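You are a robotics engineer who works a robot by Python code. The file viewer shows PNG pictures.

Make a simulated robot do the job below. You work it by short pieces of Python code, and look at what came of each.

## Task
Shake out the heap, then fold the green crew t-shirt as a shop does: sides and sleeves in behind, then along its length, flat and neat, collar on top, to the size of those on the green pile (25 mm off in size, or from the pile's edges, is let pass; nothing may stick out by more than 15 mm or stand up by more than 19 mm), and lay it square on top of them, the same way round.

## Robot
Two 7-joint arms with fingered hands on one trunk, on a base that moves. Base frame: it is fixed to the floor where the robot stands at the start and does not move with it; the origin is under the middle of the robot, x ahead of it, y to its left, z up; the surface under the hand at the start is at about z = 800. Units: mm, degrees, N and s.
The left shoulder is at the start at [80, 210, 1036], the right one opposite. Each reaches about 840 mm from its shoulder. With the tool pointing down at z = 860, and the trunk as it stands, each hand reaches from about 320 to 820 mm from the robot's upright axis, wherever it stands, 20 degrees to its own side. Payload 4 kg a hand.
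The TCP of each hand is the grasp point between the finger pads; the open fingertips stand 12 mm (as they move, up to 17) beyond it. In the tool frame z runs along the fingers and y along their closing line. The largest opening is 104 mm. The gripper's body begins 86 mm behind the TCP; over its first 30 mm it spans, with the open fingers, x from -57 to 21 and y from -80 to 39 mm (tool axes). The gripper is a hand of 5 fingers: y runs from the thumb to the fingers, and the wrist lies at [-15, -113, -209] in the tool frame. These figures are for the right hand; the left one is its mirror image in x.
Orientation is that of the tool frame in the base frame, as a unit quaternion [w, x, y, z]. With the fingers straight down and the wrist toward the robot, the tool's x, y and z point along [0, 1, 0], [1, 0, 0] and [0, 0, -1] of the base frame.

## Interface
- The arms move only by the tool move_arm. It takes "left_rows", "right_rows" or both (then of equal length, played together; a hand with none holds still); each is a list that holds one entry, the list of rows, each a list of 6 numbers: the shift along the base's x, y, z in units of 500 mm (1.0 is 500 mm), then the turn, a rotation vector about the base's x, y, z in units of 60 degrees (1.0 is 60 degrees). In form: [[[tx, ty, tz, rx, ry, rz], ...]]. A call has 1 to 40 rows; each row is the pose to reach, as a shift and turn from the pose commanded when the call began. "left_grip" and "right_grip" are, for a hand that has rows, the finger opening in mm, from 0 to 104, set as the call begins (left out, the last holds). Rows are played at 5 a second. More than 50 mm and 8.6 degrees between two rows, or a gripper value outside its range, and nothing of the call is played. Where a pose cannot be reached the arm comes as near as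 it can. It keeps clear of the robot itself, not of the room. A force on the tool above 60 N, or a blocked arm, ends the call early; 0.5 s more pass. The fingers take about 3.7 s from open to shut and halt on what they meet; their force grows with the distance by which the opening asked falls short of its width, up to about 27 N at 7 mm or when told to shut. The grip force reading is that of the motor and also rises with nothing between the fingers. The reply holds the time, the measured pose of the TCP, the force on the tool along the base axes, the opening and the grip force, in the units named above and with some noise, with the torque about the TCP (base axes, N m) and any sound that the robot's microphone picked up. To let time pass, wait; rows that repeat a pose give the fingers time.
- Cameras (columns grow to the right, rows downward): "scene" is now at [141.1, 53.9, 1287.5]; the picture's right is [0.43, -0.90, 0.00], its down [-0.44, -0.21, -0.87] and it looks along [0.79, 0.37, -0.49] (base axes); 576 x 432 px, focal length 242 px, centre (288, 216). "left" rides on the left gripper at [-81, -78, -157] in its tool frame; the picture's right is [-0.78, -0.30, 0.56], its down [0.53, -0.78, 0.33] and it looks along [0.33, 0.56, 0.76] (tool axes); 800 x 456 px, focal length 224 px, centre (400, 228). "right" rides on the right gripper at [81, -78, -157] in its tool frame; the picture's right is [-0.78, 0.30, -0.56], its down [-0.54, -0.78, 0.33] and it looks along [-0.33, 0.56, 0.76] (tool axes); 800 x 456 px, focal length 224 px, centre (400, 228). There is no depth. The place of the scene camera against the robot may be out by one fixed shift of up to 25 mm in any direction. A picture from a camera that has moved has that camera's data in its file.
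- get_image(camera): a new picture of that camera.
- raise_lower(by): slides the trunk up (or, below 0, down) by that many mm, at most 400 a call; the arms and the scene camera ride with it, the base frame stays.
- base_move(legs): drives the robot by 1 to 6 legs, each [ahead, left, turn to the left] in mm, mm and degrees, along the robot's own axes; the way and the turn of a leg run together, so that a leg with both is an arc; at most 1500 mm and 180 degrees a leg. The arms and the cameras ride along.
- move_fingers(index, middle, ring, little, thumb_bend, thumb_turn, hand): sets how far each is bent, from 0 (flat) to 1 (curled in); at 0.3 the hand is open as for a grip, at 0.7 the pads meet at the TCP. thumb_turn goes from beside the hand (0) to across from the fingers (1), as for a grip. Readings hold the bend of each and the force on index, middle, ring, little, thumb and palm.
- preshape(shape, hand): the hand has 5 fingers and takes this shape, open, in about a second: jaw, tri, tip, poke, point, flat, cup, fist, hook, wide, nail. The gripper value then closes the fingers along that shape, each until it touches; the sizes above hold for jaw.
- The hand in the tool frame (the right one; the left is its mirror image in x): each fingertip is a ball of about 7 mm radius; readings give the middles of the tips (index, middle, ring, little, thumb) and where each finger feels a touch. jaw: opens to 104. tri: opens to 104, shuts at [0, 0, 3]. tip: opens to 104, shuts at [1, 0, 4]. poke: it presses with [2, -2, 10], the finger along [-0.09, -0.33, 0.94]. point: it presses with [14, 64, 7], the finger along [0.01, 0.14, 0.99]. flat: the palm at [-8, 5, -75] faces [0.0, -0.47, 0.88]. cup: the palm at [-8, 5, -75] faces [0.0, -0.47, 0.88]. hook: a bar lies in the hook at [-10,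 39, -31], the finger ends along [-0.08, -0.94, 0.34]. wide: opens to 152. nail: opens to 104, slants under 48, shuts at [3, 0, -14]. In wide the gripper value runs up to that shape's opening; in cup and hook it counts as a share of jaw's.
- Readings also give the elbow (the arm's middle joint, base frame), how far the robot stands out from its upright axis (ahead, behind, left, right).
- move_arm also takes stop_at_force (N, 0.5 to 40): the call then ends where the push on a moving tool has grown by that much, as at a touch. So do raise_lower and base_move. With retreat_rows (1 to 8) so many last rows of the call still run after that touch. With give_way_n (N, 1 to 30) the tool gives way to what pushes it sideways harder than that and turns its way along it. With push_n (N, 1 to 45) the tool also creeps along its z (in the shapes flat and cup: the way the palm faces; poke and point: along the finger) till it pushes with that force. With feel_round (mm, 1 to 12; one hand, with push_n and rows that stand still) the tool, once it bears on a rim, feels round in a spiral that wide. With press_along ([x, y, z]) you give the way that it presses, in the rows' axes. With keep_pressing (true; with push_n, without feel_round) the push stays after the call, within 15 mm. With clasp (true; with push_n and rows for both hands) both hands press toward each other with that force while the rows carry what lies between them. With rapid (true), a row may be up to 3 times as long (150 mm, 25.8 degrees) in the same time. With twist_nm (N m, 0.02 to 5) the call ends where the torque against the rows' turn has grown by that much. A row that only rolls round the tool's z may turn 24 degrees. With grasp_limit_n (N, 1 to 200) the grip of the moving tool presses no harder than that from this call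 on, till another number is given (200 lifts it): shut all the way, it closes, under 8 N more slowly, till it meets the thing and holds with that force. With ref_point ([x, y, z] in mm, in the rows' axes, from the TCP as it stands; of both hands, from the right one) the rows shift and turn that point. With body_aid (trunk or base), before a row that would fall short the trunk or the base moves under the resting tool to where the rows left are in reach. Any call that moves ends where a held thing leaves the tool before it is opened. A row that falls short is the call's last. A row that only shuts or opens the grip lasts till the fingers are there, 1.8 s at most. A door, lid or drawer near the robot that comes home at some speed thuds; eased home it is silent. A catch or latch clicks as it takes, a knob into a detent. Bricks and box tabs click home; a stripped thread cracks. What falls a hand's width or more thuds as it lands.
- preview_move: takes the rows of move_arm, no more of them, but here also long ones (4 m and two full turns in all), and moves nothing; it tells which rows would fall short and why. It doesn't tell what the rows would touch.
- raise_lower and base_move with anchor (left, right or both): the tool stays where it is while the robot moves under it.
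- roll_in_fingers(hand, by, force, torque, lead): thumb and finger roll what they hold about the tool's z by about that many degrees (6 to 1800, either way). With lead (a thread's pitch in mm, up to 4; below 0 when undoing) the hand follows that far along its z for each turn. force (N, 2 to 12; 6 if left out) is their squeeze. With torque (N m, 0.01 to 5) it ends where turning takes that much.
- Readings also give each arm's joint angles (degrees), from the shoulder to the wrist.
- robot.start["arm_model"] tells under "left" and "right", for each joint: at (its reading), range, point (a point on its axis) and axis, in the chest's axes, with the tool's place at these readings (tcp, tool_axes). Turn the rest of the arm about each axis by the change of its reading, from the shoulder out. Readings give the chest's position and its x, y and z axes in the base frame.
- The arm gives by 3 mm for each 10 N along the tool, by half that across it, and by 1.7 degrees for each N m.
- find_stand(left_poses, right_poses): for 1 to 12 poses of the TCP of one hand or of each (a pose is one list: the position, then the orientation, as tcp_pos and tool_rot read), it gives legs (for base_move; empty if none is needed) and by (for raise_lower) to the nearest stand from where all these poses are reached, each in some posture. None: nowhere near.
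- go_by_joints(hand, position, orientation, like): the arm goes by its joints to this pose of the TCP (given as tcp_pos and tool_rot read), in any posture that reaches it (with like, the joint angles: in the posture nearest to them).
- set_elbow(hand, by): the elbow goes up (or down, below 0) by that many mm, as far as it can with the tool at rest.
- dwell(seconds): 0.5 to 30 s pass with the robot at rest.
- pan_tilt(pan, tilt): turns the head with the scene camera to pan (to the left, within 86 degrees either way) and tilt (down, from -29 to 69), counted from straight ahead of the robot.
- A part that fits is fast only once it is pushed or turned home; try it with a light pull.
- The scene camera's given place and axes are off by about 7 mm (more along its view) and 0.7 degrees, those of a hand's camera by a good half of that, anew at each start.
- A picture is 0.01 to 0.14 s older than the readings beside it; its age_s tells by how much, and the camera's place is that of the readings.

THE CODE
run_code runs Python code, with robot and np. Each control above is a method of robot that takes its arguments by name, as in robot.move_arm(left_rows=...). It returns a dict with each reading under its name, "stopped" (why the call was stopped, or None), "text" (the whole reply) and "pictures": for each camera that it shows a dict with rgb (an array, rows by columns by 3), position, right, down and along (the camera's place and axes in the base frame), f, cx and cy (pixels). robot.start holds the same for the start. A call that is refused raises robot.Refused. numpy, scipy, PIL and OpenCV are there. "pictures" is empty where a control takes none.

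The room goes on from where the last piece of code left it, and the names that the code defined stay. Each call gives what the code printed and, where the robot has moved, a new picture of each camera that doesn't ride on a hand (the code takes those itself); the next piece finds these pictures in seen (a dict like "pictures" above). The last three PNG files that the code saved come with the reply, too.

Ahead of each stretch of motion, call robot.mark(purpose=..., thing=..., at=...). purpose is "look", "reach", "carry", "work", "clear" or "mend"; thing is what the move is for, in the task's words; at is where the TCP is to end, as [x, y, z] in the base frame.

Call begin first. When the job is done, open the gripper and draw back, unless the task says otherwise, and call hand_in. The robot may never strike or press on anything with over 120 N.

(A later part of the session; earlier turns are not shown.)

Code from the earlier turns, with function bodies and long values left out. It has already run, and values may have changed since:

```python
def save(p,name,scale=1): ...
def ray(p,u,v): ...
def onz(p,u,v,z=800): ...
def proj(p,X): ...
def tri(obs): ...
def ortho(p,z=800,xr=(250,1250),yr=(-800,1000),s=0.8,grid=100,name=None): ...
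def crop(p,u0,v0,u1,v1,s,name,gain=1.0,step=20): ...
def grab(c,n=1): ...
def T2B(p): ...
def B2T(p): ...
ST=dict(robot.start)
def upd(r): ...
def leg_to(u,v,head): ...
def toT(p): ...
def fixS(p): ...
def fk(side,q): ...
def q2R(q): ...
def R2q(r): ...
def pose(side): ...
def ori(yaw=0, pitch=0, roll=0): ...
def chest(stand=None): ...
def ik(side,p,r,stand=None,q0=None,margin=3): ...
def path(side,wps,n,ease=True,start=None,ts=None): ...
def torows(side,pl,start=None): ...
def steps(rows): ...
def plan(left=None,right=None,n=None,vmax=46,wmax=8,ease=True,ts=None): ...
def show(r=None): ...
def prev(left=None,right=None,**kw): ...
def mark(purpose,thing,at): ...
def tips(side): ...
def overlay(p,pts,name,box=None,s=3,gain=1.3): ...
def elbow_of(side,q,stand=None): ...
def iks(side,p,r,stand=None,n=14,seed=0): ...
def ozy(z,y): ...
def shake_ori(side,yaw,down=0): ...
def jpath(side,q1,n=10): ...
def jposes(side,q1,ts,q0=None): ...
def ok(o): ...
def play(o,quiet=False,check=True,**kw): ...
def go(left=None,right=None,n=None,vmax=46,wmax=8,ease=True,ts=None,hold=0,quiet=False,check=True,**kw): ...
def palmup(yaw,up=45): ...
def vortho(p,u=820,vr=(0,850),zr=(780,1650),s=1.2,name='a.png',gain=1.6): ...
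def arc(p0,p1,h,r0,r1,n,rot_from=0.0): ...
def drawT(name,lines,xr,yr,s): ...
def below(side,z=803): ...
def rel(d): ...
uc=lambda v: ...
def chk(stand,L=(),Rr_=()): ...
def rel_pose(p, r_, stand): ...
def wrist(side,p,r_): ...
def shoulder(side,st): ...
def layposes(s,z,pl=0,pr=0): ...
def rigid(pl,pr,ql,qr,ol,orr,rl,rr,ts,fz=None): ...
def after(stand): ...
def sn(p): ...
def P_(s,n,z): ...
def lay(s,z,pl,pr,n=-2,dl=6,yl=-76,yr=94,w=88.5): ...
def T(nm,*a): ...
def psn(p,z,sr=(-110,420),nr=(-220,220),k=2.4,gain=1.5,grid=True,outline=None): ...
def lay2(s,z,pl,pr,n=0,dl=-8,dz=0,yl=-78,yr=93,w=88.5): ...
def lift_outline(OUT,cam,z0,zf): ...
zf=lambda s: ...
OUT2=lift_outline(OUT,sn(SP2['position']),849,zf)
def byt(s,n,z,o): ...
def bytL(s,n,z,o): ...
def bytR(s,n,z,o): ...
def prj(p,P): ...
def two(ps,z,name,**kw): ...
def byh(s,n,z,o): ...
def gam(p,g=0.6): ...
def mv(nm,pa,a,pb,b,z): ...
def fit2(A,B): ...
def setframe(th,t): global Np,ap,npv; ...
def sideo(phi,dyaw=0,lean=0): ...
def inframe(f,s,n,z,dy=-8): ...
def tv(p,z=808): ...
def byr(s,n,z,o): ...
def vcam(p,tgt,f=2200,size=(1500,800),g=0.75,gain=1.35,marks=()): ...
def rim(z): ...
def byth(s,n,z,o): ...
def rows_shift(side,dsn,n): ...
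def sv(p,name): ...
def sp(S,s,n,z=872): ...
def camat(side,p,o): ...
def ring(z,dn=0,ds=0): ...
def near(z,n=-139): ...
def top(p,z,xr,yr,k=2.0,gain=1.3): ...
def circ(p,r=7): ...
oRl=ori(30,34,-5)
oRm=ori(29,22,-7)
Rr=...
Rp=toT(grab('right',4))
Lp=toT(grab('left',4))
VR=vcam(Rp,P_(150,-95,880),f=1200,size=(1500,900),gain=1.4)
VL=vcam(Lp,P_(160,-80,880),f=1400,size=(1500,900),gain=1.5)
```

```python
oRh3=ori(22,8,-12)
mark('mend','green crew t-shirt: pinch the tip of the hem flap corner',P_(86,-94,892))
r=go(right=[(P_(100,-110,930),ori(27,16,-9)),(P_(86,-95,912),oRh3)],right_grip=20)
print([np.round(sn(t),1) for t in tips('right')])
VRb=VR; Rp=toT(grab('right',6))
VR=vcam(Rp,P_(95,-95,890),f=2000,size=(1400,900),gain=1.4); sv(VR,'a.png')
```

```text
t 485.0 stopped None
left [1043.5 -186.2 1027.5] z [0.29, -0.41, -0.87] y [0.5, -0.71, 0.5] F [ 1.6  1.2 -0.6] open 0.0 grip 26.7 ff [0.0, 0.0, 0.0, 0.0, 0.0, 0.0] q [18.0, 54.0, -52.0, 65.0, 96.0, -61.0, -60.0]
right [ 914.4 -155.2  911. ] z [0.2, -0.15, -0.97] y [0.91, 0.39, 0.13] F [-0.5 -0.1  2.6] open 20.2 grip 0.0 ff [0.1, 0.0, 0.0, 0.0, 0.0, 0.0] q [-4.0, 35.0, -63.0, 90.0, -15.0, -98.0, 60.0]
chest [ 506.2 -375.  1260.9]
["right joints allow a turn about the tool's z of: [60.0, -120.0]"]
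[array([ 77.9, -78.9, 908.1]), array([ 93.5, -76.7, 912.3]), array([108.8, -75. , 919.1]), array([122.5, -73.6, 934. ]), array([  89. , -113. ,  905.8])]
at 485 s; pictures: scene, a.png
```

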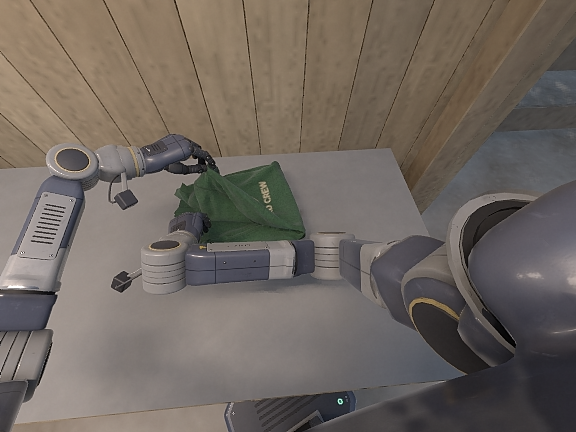

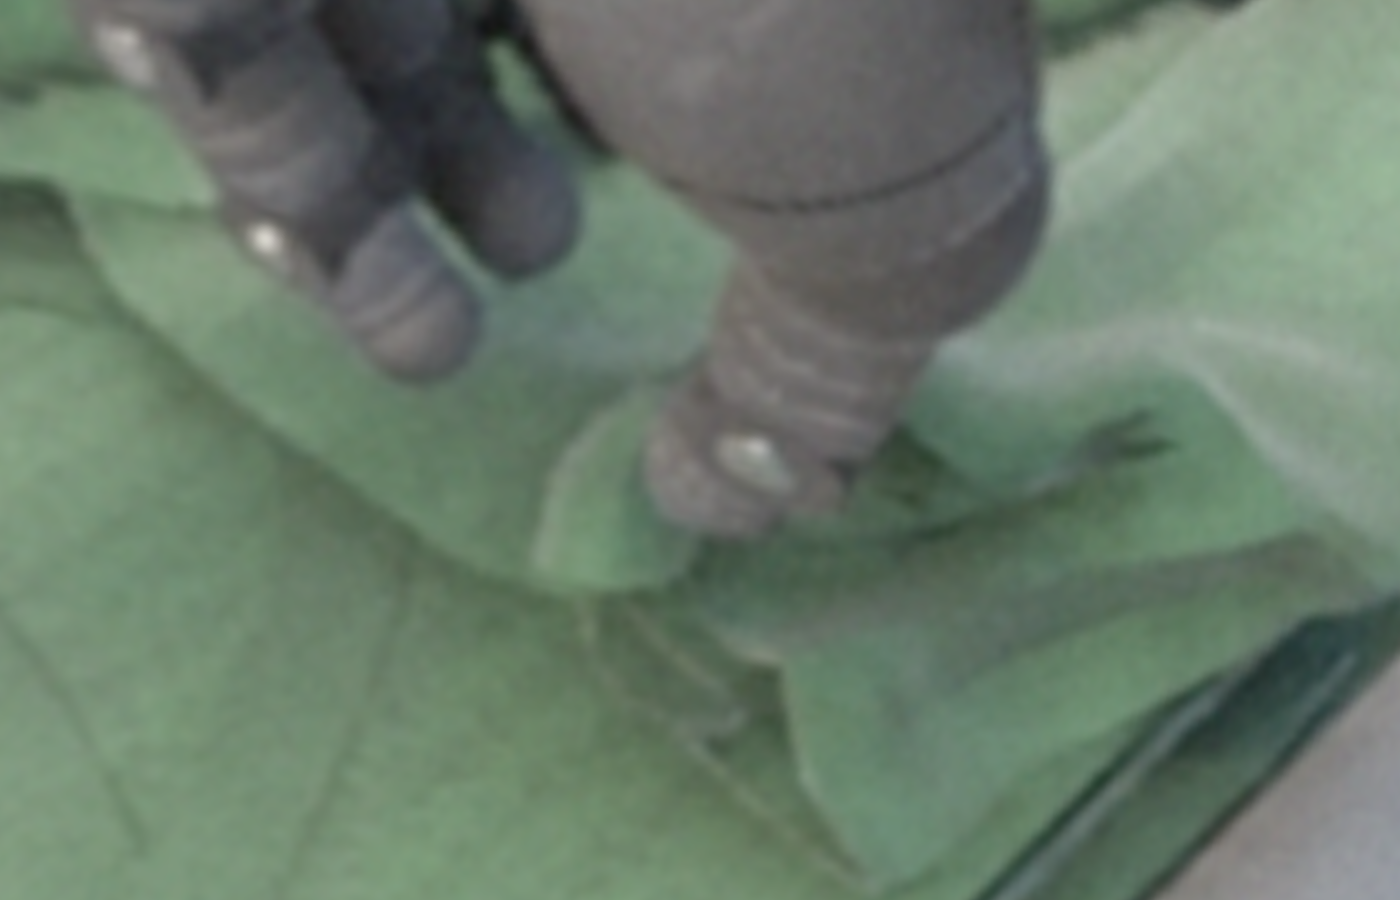

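```python
T('tip',(VR,535,570),(VRb,443,463))
T('tip outer',(VR,670,585),(VRb,483,480))
T('top',(VR,635,380),(VRb,522,385))
T('pleat',(VR,780,665),(VRb,465,515))
T('outer fold',(VR,865,885),(VRb,460,635))
T('inner z',(VR,745,720),(VRb,478,505))
```

```text
tip [ 77.5 -87.3 877.9] [0.5 0.5]
tip outer [ 87.1 -98.5 878.5] [0.6 0.6]
top [ 96.6 -83.2 893.5] [1.5 1.5]
pleat [  84.9 -116.9  882. ] [0.2 0.2]
outer fold [  82.5 -132.2  861.7] [0.1 0.1]
inner z [  84.4 -113.   877.4] [4.7 4.7]
at 485 s; pictures: none, as the robot has not moved
```

```python
r=go(right=[(P_(86,-90,900),oRh3),(P_(86,-89,887),oRh3)],n=4,right_grip=15,quiet=True)
r=play({'right_rows':[torows('right',[(P_(86,-89,887),oRh3)]*5)]},right_grip=0,check=False,quiet=True)
print([np.round(sn(t),1) for t in tips('right')])
mark('mend','green crew t-shirt: stretch the hem flap corner',P_(112,-122,945))
r=go(right=[(P_(92,-96,910),ori(24,14,-10)),(P_(112,-122,945),ori(31,30,-6))],n=8)
Rp=toT(grab('right',4)); Lp=toT(grab('left',4))
sv(vcam(Rp,P_(120,-110,900),f=1200,size=(1500,900),gain=1.4),'a.png')
sv(vcam(Lp,P_(130,-95,890),f=1600,size=(1500,900),gain=1.5),'b.png')
```

```text
[array([ 79.4, -85.5, 882.1]), array([ 97.6, -88.6, 886. ]), array([113. , -86.4, 892.9]), array([125.2, -85.7, 907.6]), array([ 86.8, -87.9, 885.2])]
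t 490.2 stopped None
left [1044.  -186.5 1027.4] z [0.29, -0.41, -0.87] y [0.5, -0.71, 0.5] F [ 3.1  1.5 -1.7] open 0.0 grip 27.2 ff [0.0, 0.1, 0.0, 0.0, 0.0, 0.0] q [18.0, 54.0, -52.0, 65.0, 96.0, -61.0, -60.0]
right [ 895.9 -188.4  945.7] z [0.48, 0.18, -0.86] y [0.71, 0.49, 0.5] F [-0.9  1.5  2.9] open 0.0 grip 3.0 ff [0.0, 0.0, 0.0, 0.0, 0.1, 0.1] q [45.0, 16.0, -108.0, 110.0, -45.0, -74.0, 60.0]
chest [ 506.  -375.7 1261.7]
["right joints allow a turn about the tool's z of: [170.0, -100.0]"]
at 490 s; pictures: scene, a.png, b.png
```

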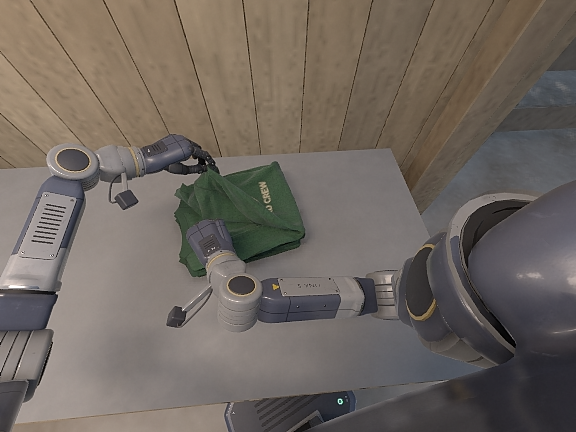

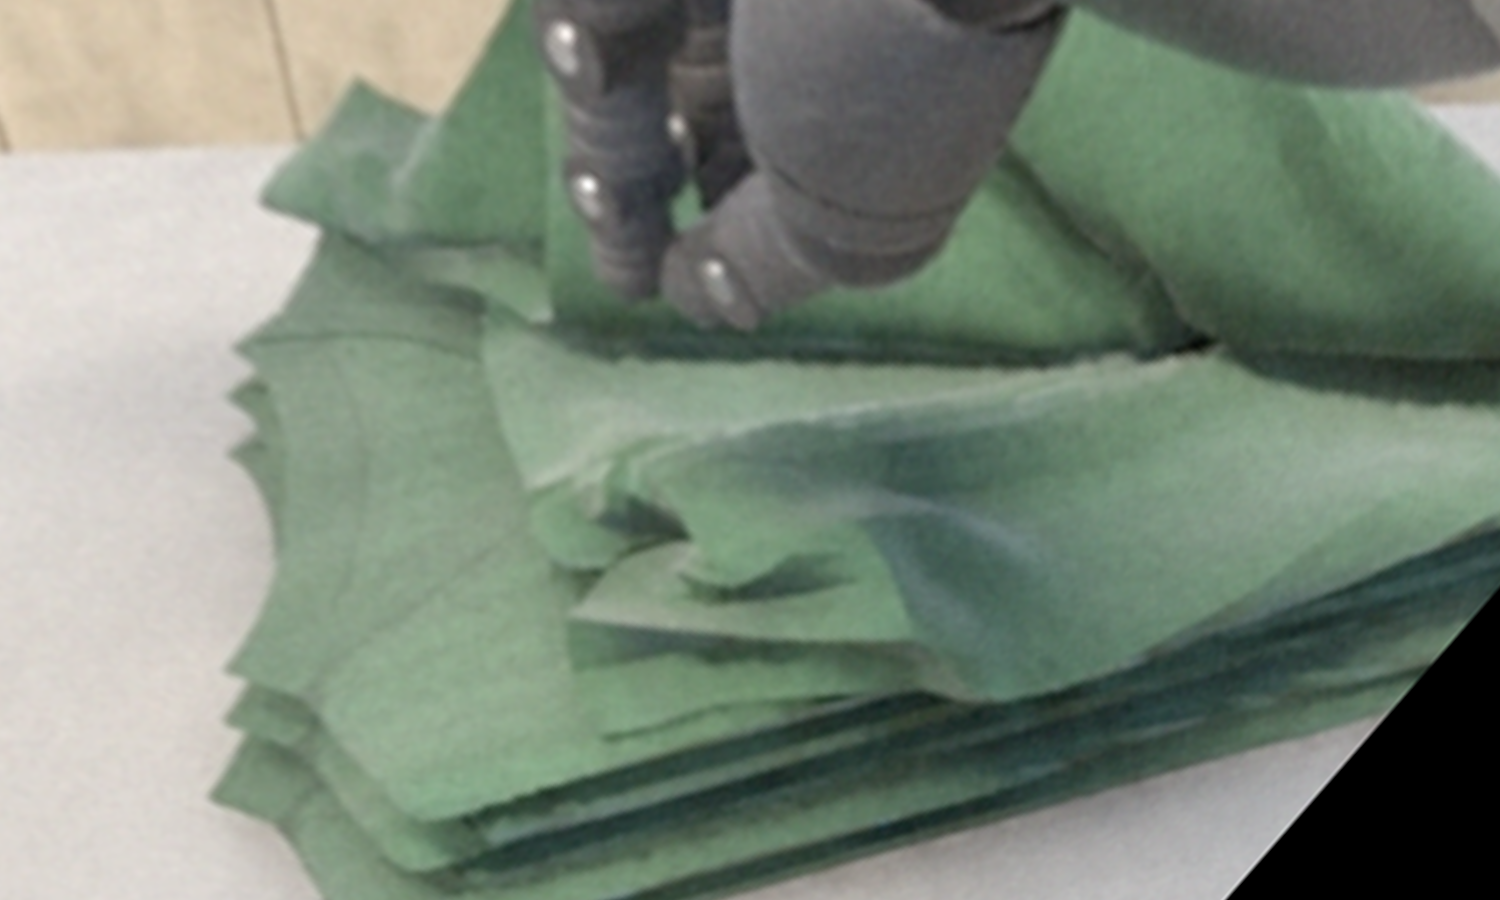

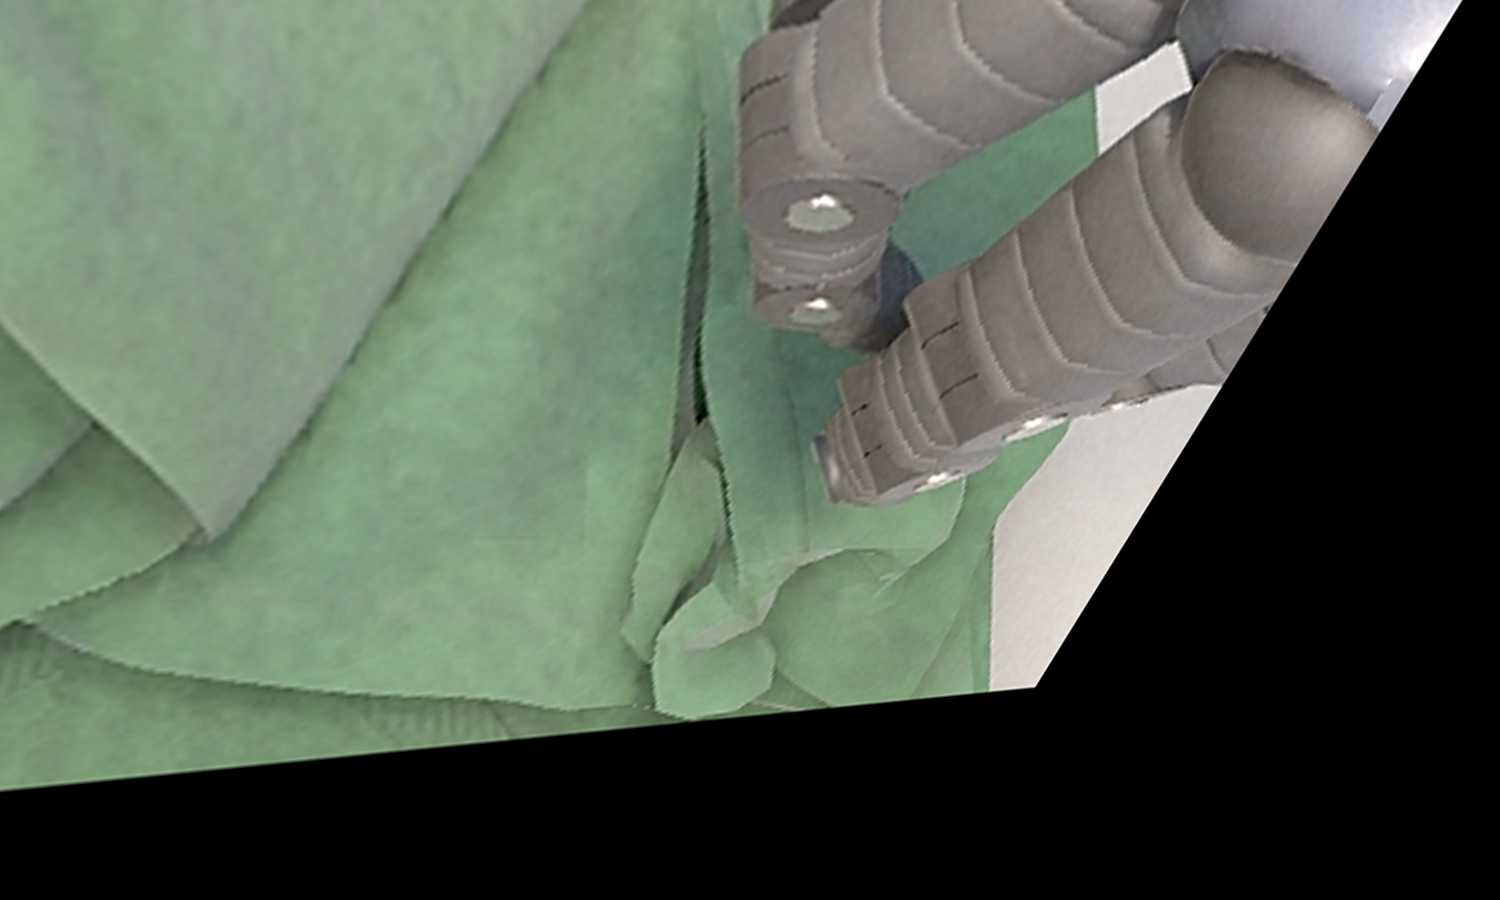

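```python
print(sn(pose('left')[0]), sn(pose('right')[0]))
Rp=toT(grab('right',8)); Lp=toT(grab('left',8))
VR=vcam(Rp,P_(110,-105,878),f=2300,size=(1500,800),gain=1.4); sv(VR,'a.png')
VL=vcam(Lp,P_(115,-100,880),f=2600,size=(1300,900),gain=1.6); sv(VL,'b.png')
print(sn(Rp['position']),sn(Lp['position']))
```

```text
[ 148.9   21.9 1027.4] [ 112.6 -121.6  945.7]
[  65.2 -287.7 1033.5] [  40.8 -105.2 1123.9]
at 490 s; pictures: a.png, b.png
```

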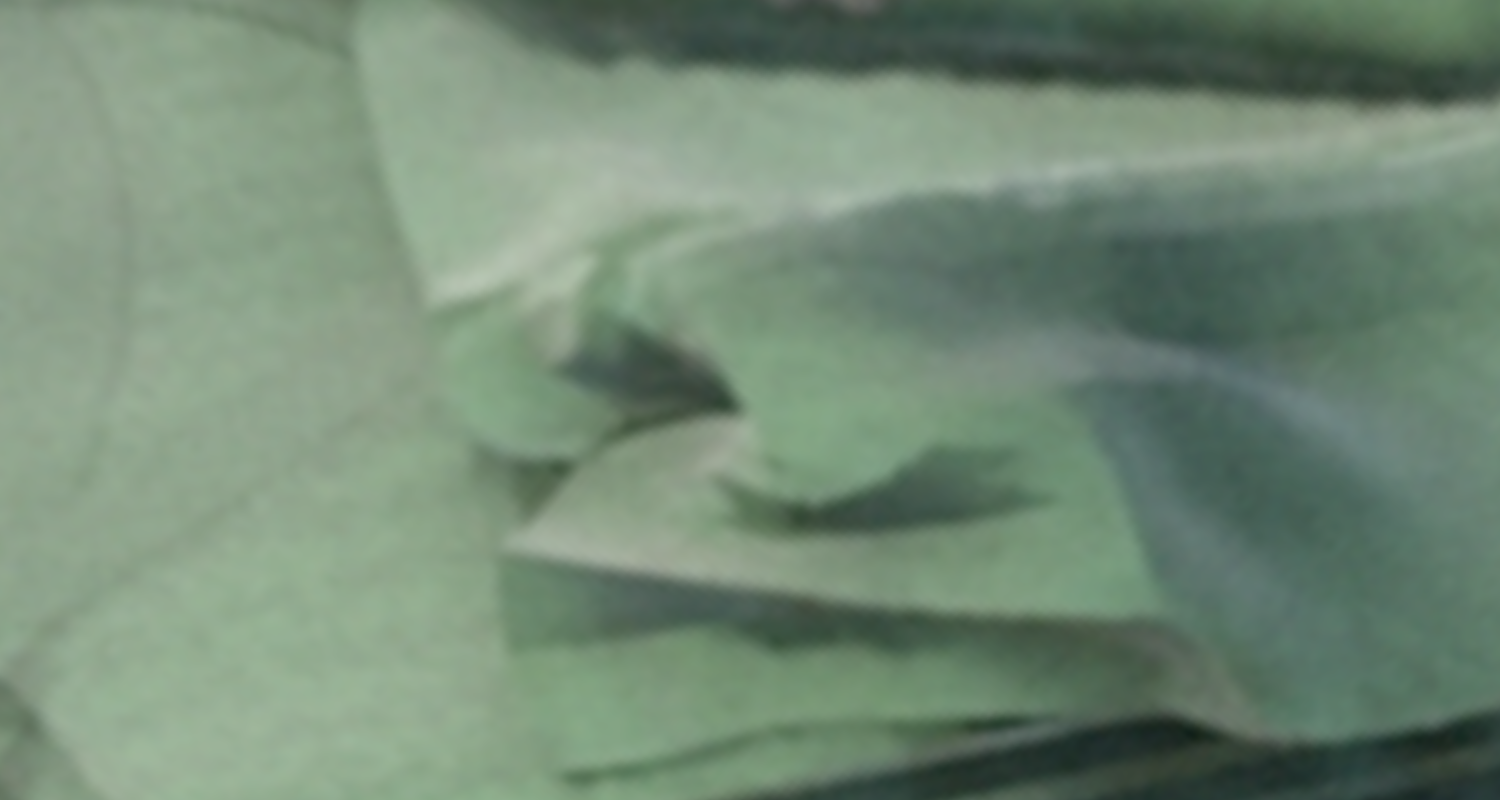

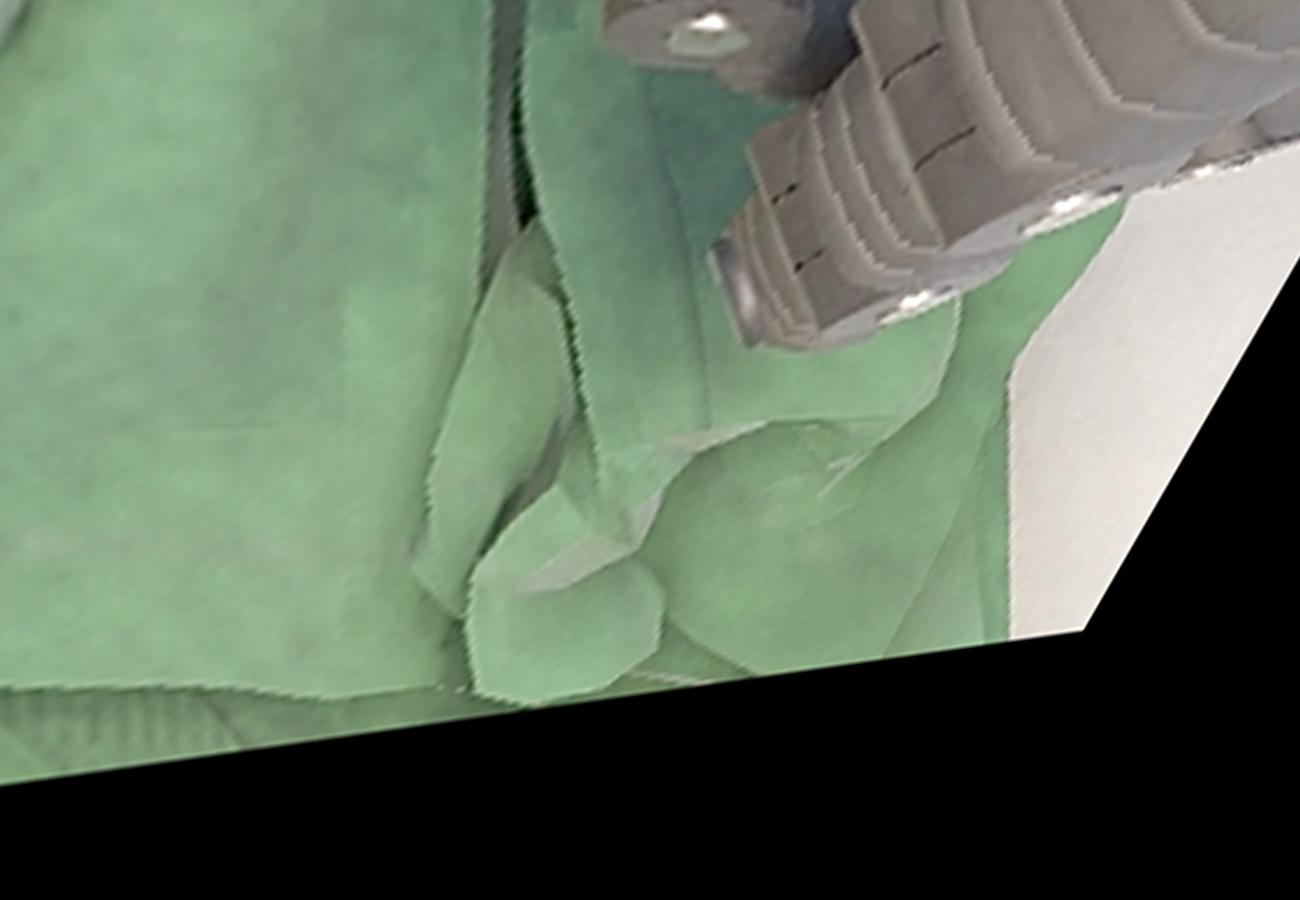

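```python
T('ridge top',(VR,615,265),(VL,620,490)); T('lip',(VR,800,500),(VL,900,415)); T('disc',(VR,470,440),(VL,500,700))
oRd=ori(24,12,-10)
mark('mend','green crew t-shirt: smooth the hem flap corner flat',P_(85,-56,873))
r=go(right=[(P_(100,-97,915),ori(26,18,-9)),(P_(97,-91,895),oRd),(P_(97,-91,879),oRd)],n=8,right_grip=0,quiet=True)
print([np.round(sn(t),1) for t in tips('right')], ST['right'] .get('force') if isinstance(ST.get('right'),dict) else '')
r=play({'right_rows':[rows_shift('right',(0,0,0),3)]},push_n=4,press_along=[0,0,-1],check=False)
print([np.round(sn(t),1) for t in tips('right')])
Rp=toT(grab('right',4))
sv(vcam(Rp,P_(105,-95,875),f=1500,size=(1400,800),gain=1.4),'a.png')
```

```text
ridge top [101.8 -98.  894.5] [4.7 4.7]
lip [ 114.8 -124.1  882. ] [4.7 4.7]
disc [ 86.8 -86.9 864.7] [5.4 5.4]
[array([ 90.2, -89. , 873.9]), array([106.2, -86.7, 875.5]), array([124. , -87. , 882.2]), array([136.5, -86.7, 897.2]), array([ 97.3, -89.2, 876.1])] 
t 493.2 stopped None
left [1043.7 -186.4 1027.5] z [0.29, -0.41, -0.87] y [0.5, -0.71, 0.5] F [ 2.5  0.5 -1.2] open 0.0 grip 26.8 ff [0.0, 0.0, 0.0, 0.0, 0.0, 0.1] q [18.0, 54.0, -52.0, 65.0, 96.0, -61.0, -60.0]
right [ 921.  -165.3  877.6] z [0.25, -0.07, -0.96] y [0.88, 0.43, 0.2] F [0.5 1.4 3. ] open 0.0 grip 27.4 ff [0.0, 0.0, 0.1, 0.1, 0.0, 0.0] q [3.0, 25.0, -66.0, 91.0, -25.0, -86.0, 59.0]
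chest [ 506.1 -375.4 1261.4]
["right joints allow a turn about the tool's z of: [110.0, -120.0]"]
[array([ 88.6, -90.1, 872.4]), array([106.6, -86.9, 875.1]), array([124.4, -87.1, 881.8]), array([136.9, -86.9, 896.8]), array([ 97.9, -87.3, 876.6])]
at 493 s; pictures: scene, a.png
```

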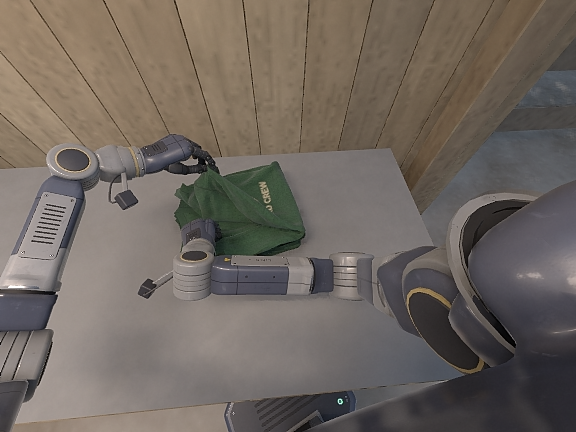

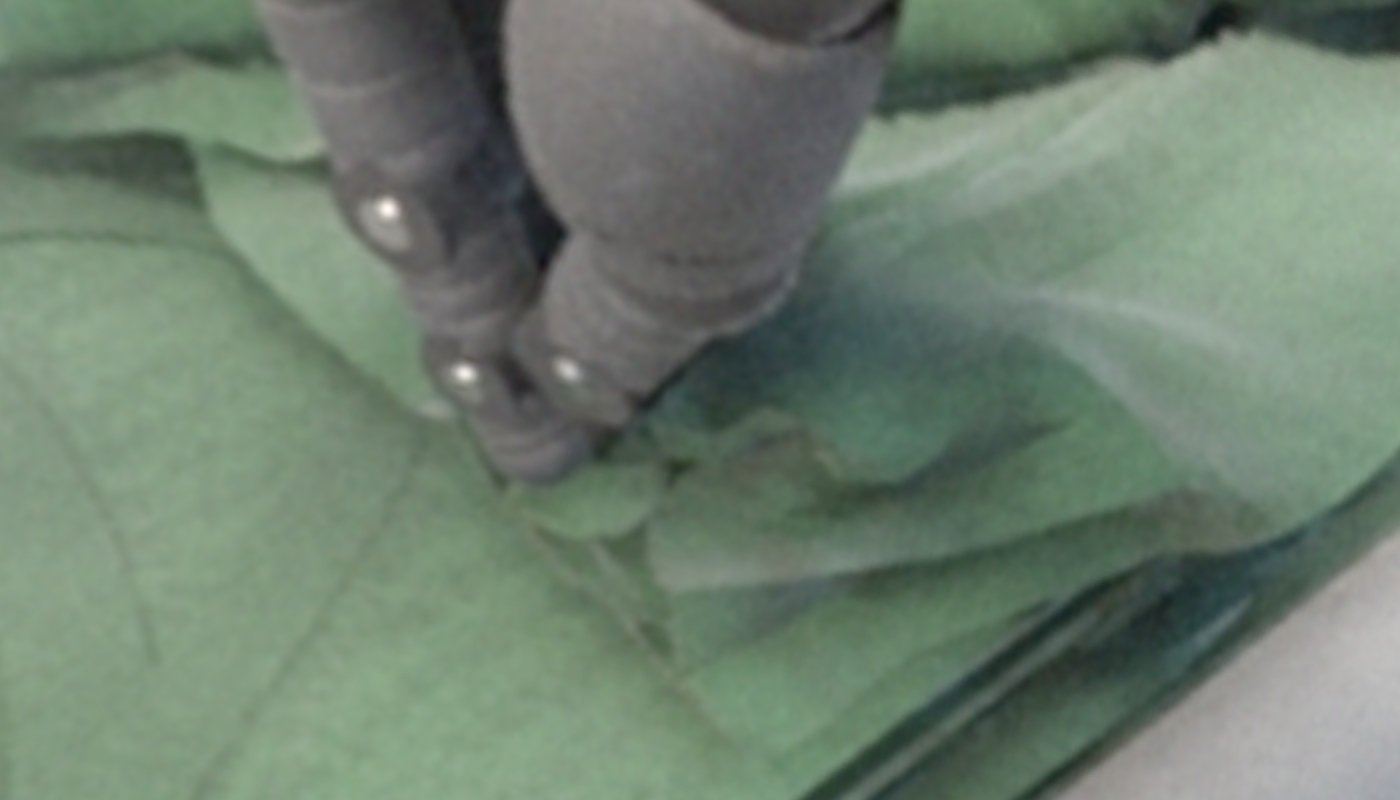

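```python
p0=sn(pose('right')[0]); o0=pose('right')[1]
Rr=[(P_(p0[0]-9*t,p0[1]+30*t,p0[2]-0.5),o0) for t in (0.08,0.22,0.4,0.58,0.76,0.92,1,1)]
r=play({'right_rows':[torows('right',Rr)]},push_n=4.5,press_along=[0,0,-1],check=False)
print([np.round(sn(t),1) for t in tips('right')])
Rp=toT(grab('right',4)); Lp=toT(grab('left',4))
sv(vcam(Rp,P_(125,-95,875),f=1200,size=(1500,900),gain=1.4),'a.png')
sv(vcam(Lp,P_(130,-80,880),f=1500,size=(1400,800),gain=1.5),'b.png')
```

```text
t 495.1 stopped None
left [1043.6 -186.5 1027.5] z [0.29, -0.41, -0.87] y [0.5, -0.71, 0.5] F [ 2.5  0.7 -1.4] open 0.0 grip 27.1 ff [0.0, 0.0, 0.1, 0.0, 0.1, 0.0] q [18.0, 54.0, -52.0, 65.0, 96.0, -61.0, -60.0]
right [ 947.7 -148.9  871.8] z [0.25, -0.07, -0.96] y [0.88, 0.43, 0.2] F [-1.7  0.3  1.6] open 0.0 grip 26.8 ff [0.0, 0.1, 0.0, 0.0, 0.0, 0.0] q [1.0, 29.0, -63.0, 85.0, -21.0, -82.0, 59.0]
chest [ 506.1 -375.4 1261.4]
["right joints allow a turn about the tool's z of: [120.0, -110.0]"]
[array([ 79.6, -60.1, 866.6]), array([ 97.6, -56.9, 869.3]), array([115. , -56.8, 876.8]), array([127.9, -56.8, 891. ]), array([ 88.9, -57.3, 870.8])]
at 497 s; pictures: scene, a.png, b.png
```

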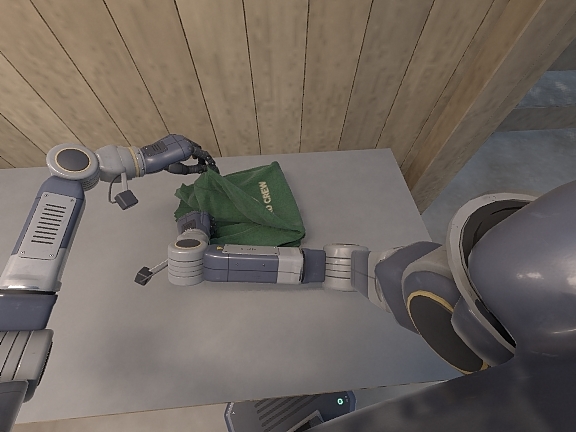

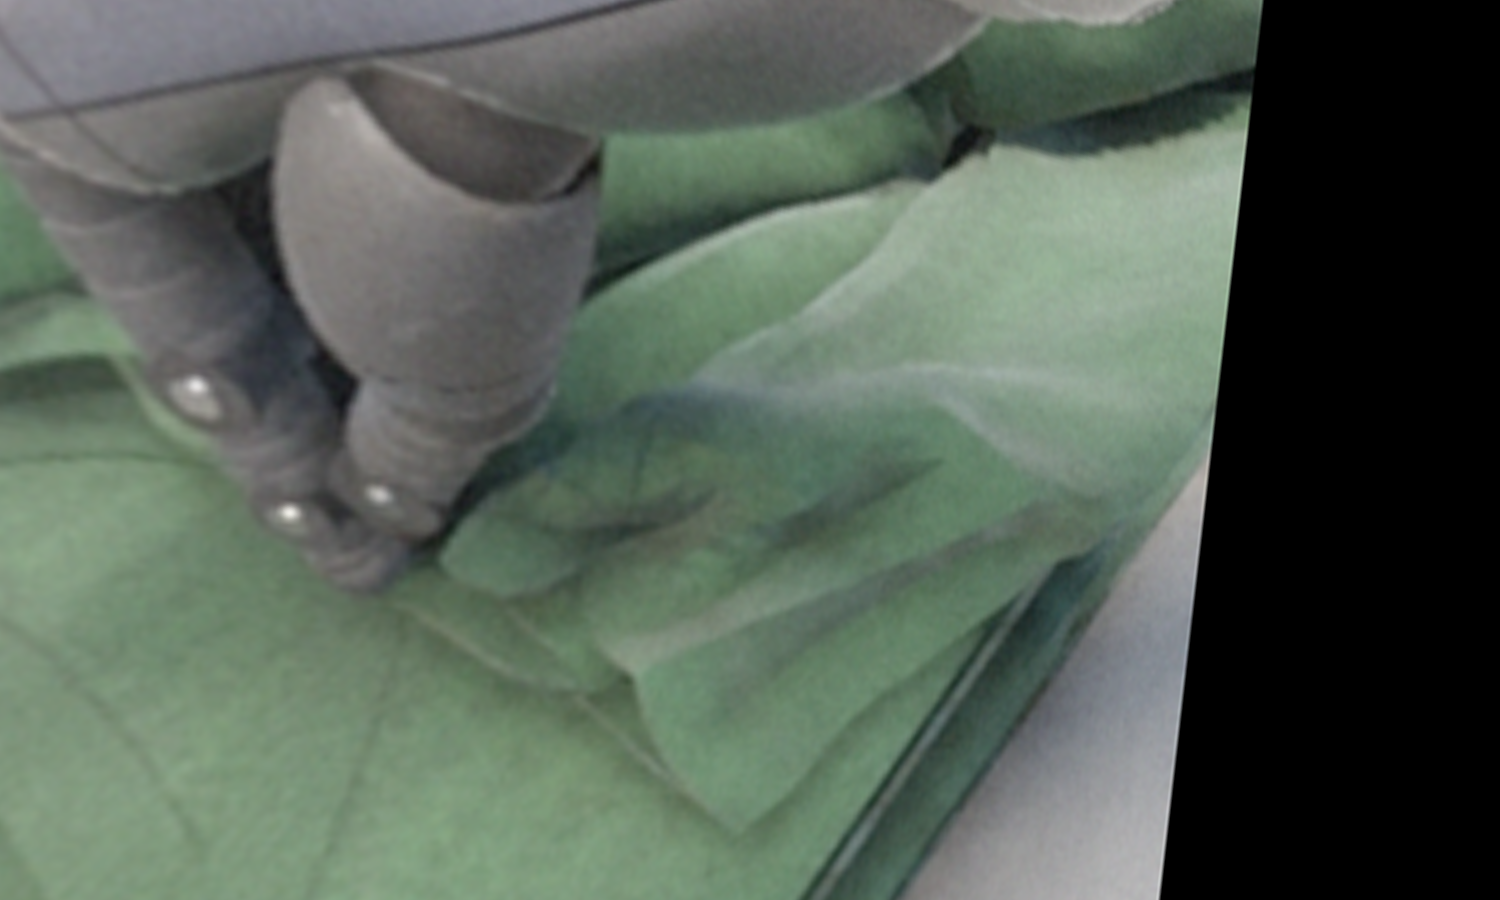

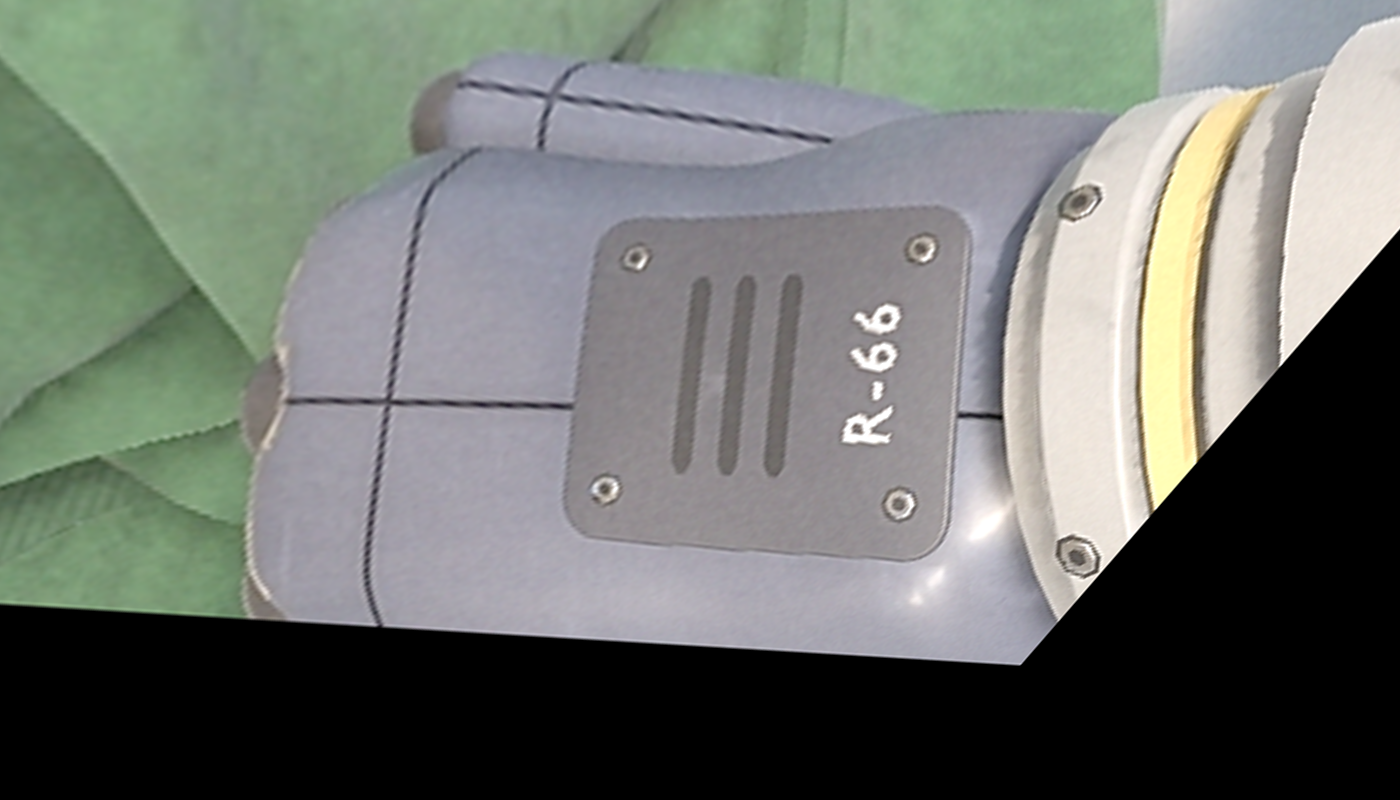

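```python
mark('mend','green crew t-shirt: come over the freed flap corner',P_(108,-125,930))
r=go(right=[(P_(88,-61,890),oRd),(P_(94,-85,915),ori(26,18,-9)),(P_(112,-130,935),ori(31,30,-6))],right_grip=24)
Rp=toT(grab('right',6)); Lp=toT(grab('left',6))
VR=vcam(Rp,P_(125,-90,875),f=1600,size=(1500,800),gain=1.4); sv(VR,'a.png')
VL=vcam(Lp,P_(135,-75,878),f=1800,size=(1400,900),gain=1.5); sv(VL,'b.png')
```

```text
t 499.0 stopped None
left [1043.5 -186.6 1027.5] z [0.29, -0.41, -0.87] y [0.5, -0.71, 0.5] F [ 2.8  2.1 -1.6] open 0.0 grip 27.1 ff [0.0, 0.0, 0.1, 0.0, 0.0, 0.0] q [18.0, 54.0, -52.0, 65.0, 96.0, -61.0, -60.0]
right [ 887.8 -189.8  935.4] z [0.48, 0.18, -0.86] y [0.71, 0.49, 0.5] F [0.5 0.4 1.4] open 24.5 grip 0.1 ff [0.0, 0.0, 0.1, 0.0, 0.0, 0.0] q [17.0, -11.0, -62.0, 110.0, -57.0, -53.0, 44.0]
chest [ 505.2 -376.1 1261.4]
["right joints allow a turn about the tool's z of: [180.0, -300.0]"]
at 499 s; pictures: scene, a.png, b.png
```

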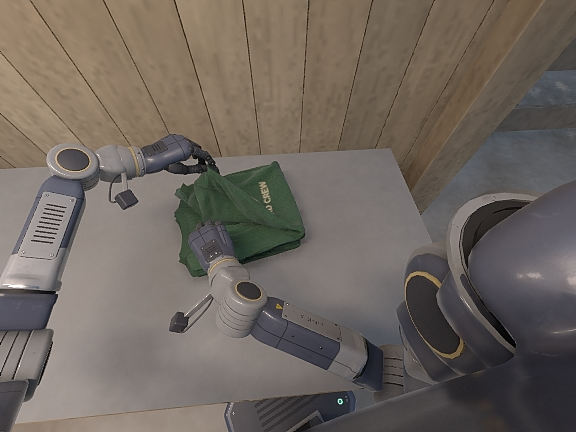

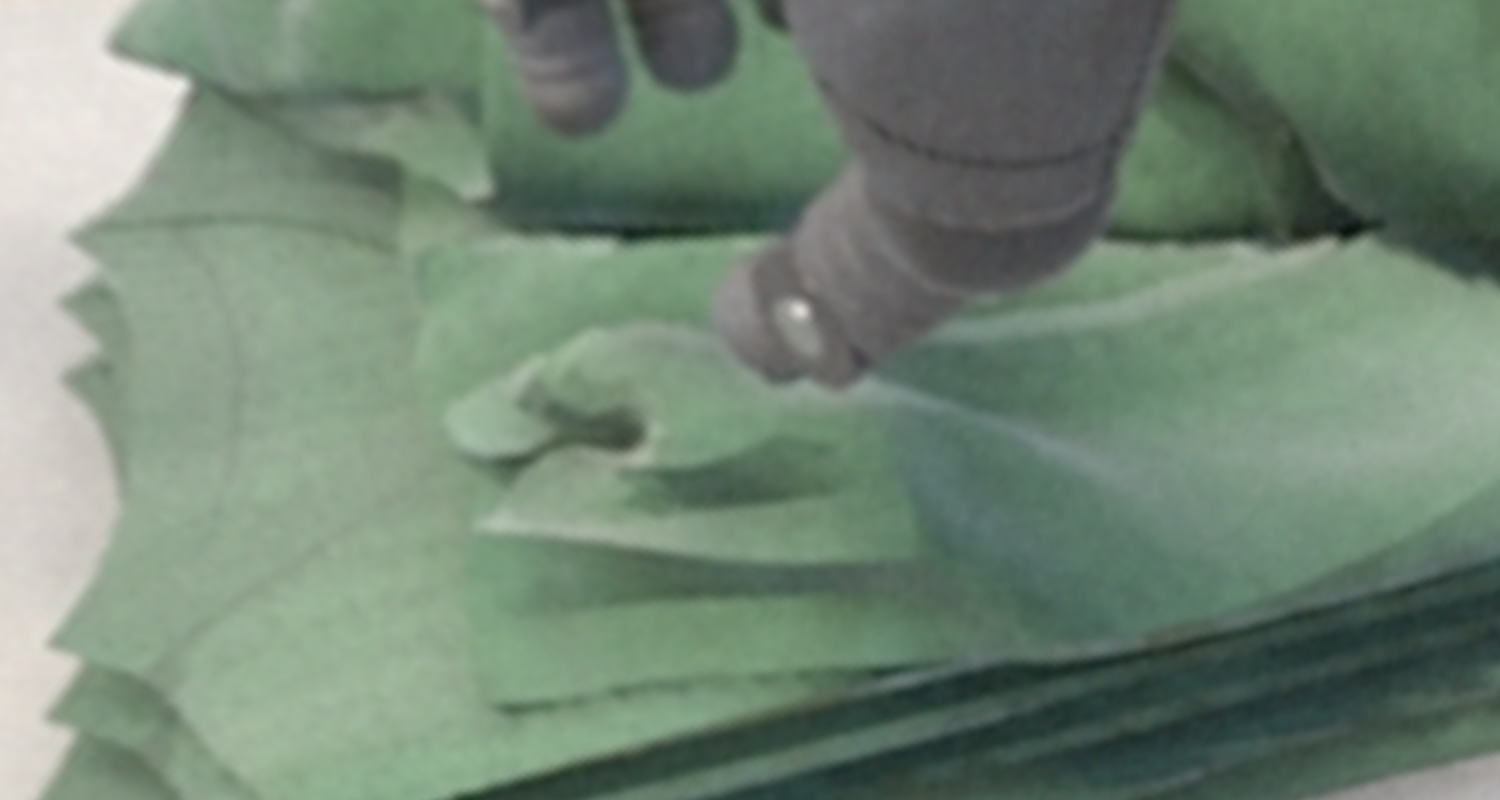

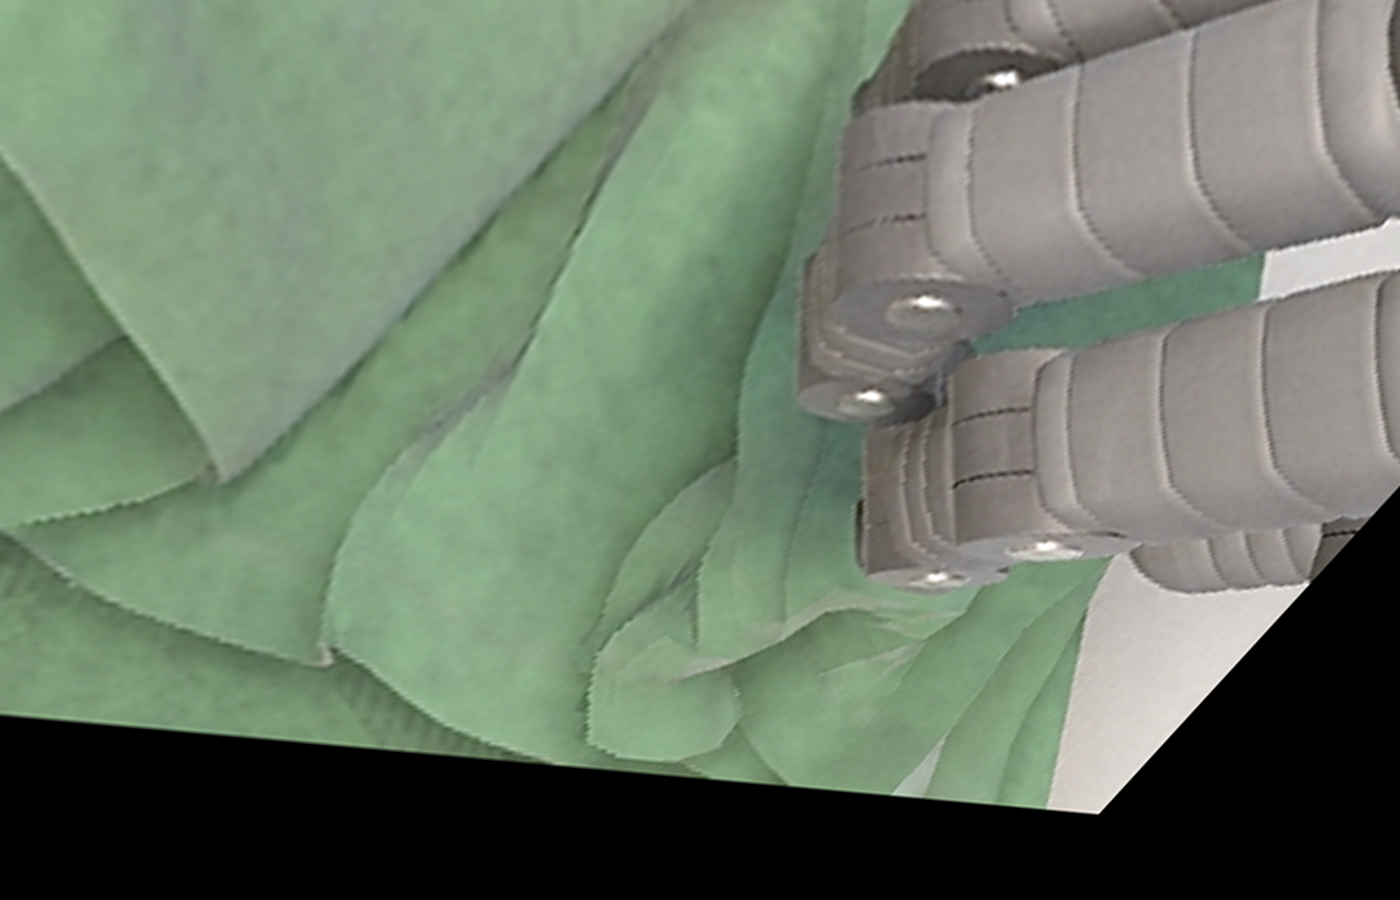

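```python
VRb=VR
oRh3=ori(16,7,-10)
o=plan(right=[(P_(98,-100,922),ori(22,16,-9)),(P_(90,-84,905),oRh3)]);print(ok(o))
mark('mend','green crew t-shirt: pinch the tab of the hem flap corner',P_(90,-82,879))
r=play(o,right_grip=22)
print([np.round(sn(t),1) for t in tips('right')])
Rp=toT(grab('right',6))
VR=vcam(Rp,P_(95,-85,880),f=2000,size=(1400,900),gain=1.4); sv(VR,'a.png')
T('disc LR',(VRb,455,435),(VL,610,750))
```

```text
(True, 'every row is in reach')
t 500.7 stopped None
left [1043.3 -186.4 1027.6] z [0.29, -0.41, -0.87] y [0.5, -0.71, 0.5] F [ 1.6  0.5 -0.6] open 0.0 grip 27.8 ff [0.0, 0.0, 0.0, 0.0, 0.0, 0.1] q [18.0, 54.0, -52.0, 65.0, 96.0, -61.0, -60.0]
right [ 926.2 -157.3  904.7] z [0.16, -0.13, -0.98] y [0.95, 0.29, 0.12] F [-0.5 -0.3  0. ] open 23.0 grip 0.0 ff [0.0, 0.0, 0.0, 0.0, 0.0, 0.0] q [-8.0, 33.0, -55.0, 87.0, -18.0, -98.0, 62.0]
chest [ 506.  -375.4 1261.4]
["right joints allow a turn about the tool's z of: [60.0, -110.0]"]
[array([ 84.6, -66.4, 901.7]), array([101.1, -66. , 904.7]), array([117.1, -65.8, 910.8]), array([129.9, -64.3, 926.7]), array([  92.1, -101.5,  899. ])]
disc LR [ 84.2 -76.2 869.6] [6.2 6.2]
at 501 s; pictures: scene, a.png
```

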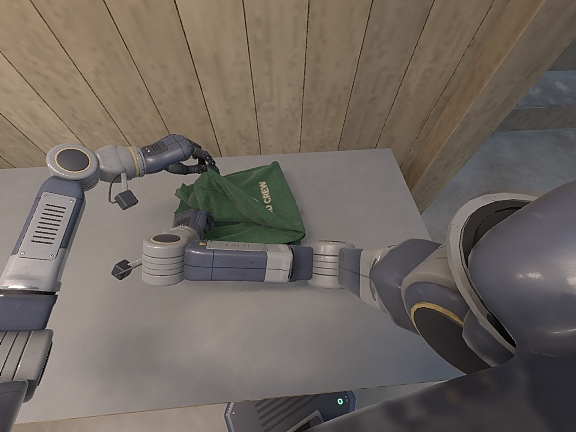

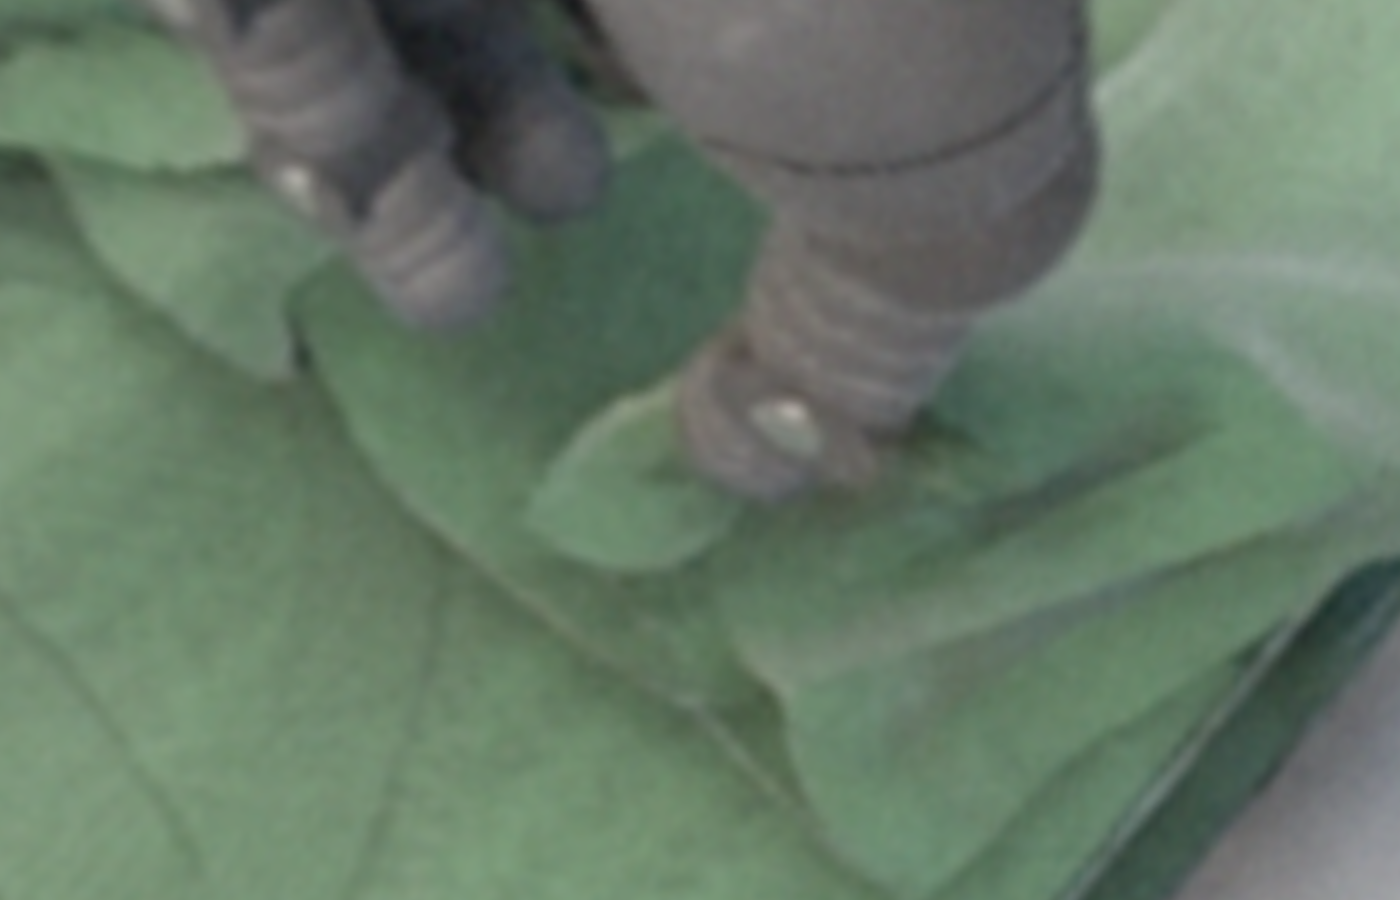

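```python
T('tab inner',(VR,527,520),(VRb,447,420))
T('tab front',(VR,630,572),(VRb,485,458))
T('tab outer',(VR,738,510),(VRb,555,430))
T('tab top',(VR,625,397),(VRb,530,365))
T('pleat',(VR,782,690),(VRb,477,524))
T('back ridge',(VR,292,300),(VRb,418,268))
```

```text
tab inner [ 78.5 -74.4 871.8] [1.9 1.9]
tab front [ 82.4 -86.1 870.5] [0.9 0.9]
tab outer [ 92.7 -92.4 877.6] [0.3 0.3]
tab top [ 92.7 -75.8 880.9] [1.9 1.9]
pleat [  77.9 -111.   877.1] [0.6 0.6]
back ridge [ 79.2 -36.2 879.7] [2.1 2.1]
at 501 s; pictures: none, as the robot has not moved
```

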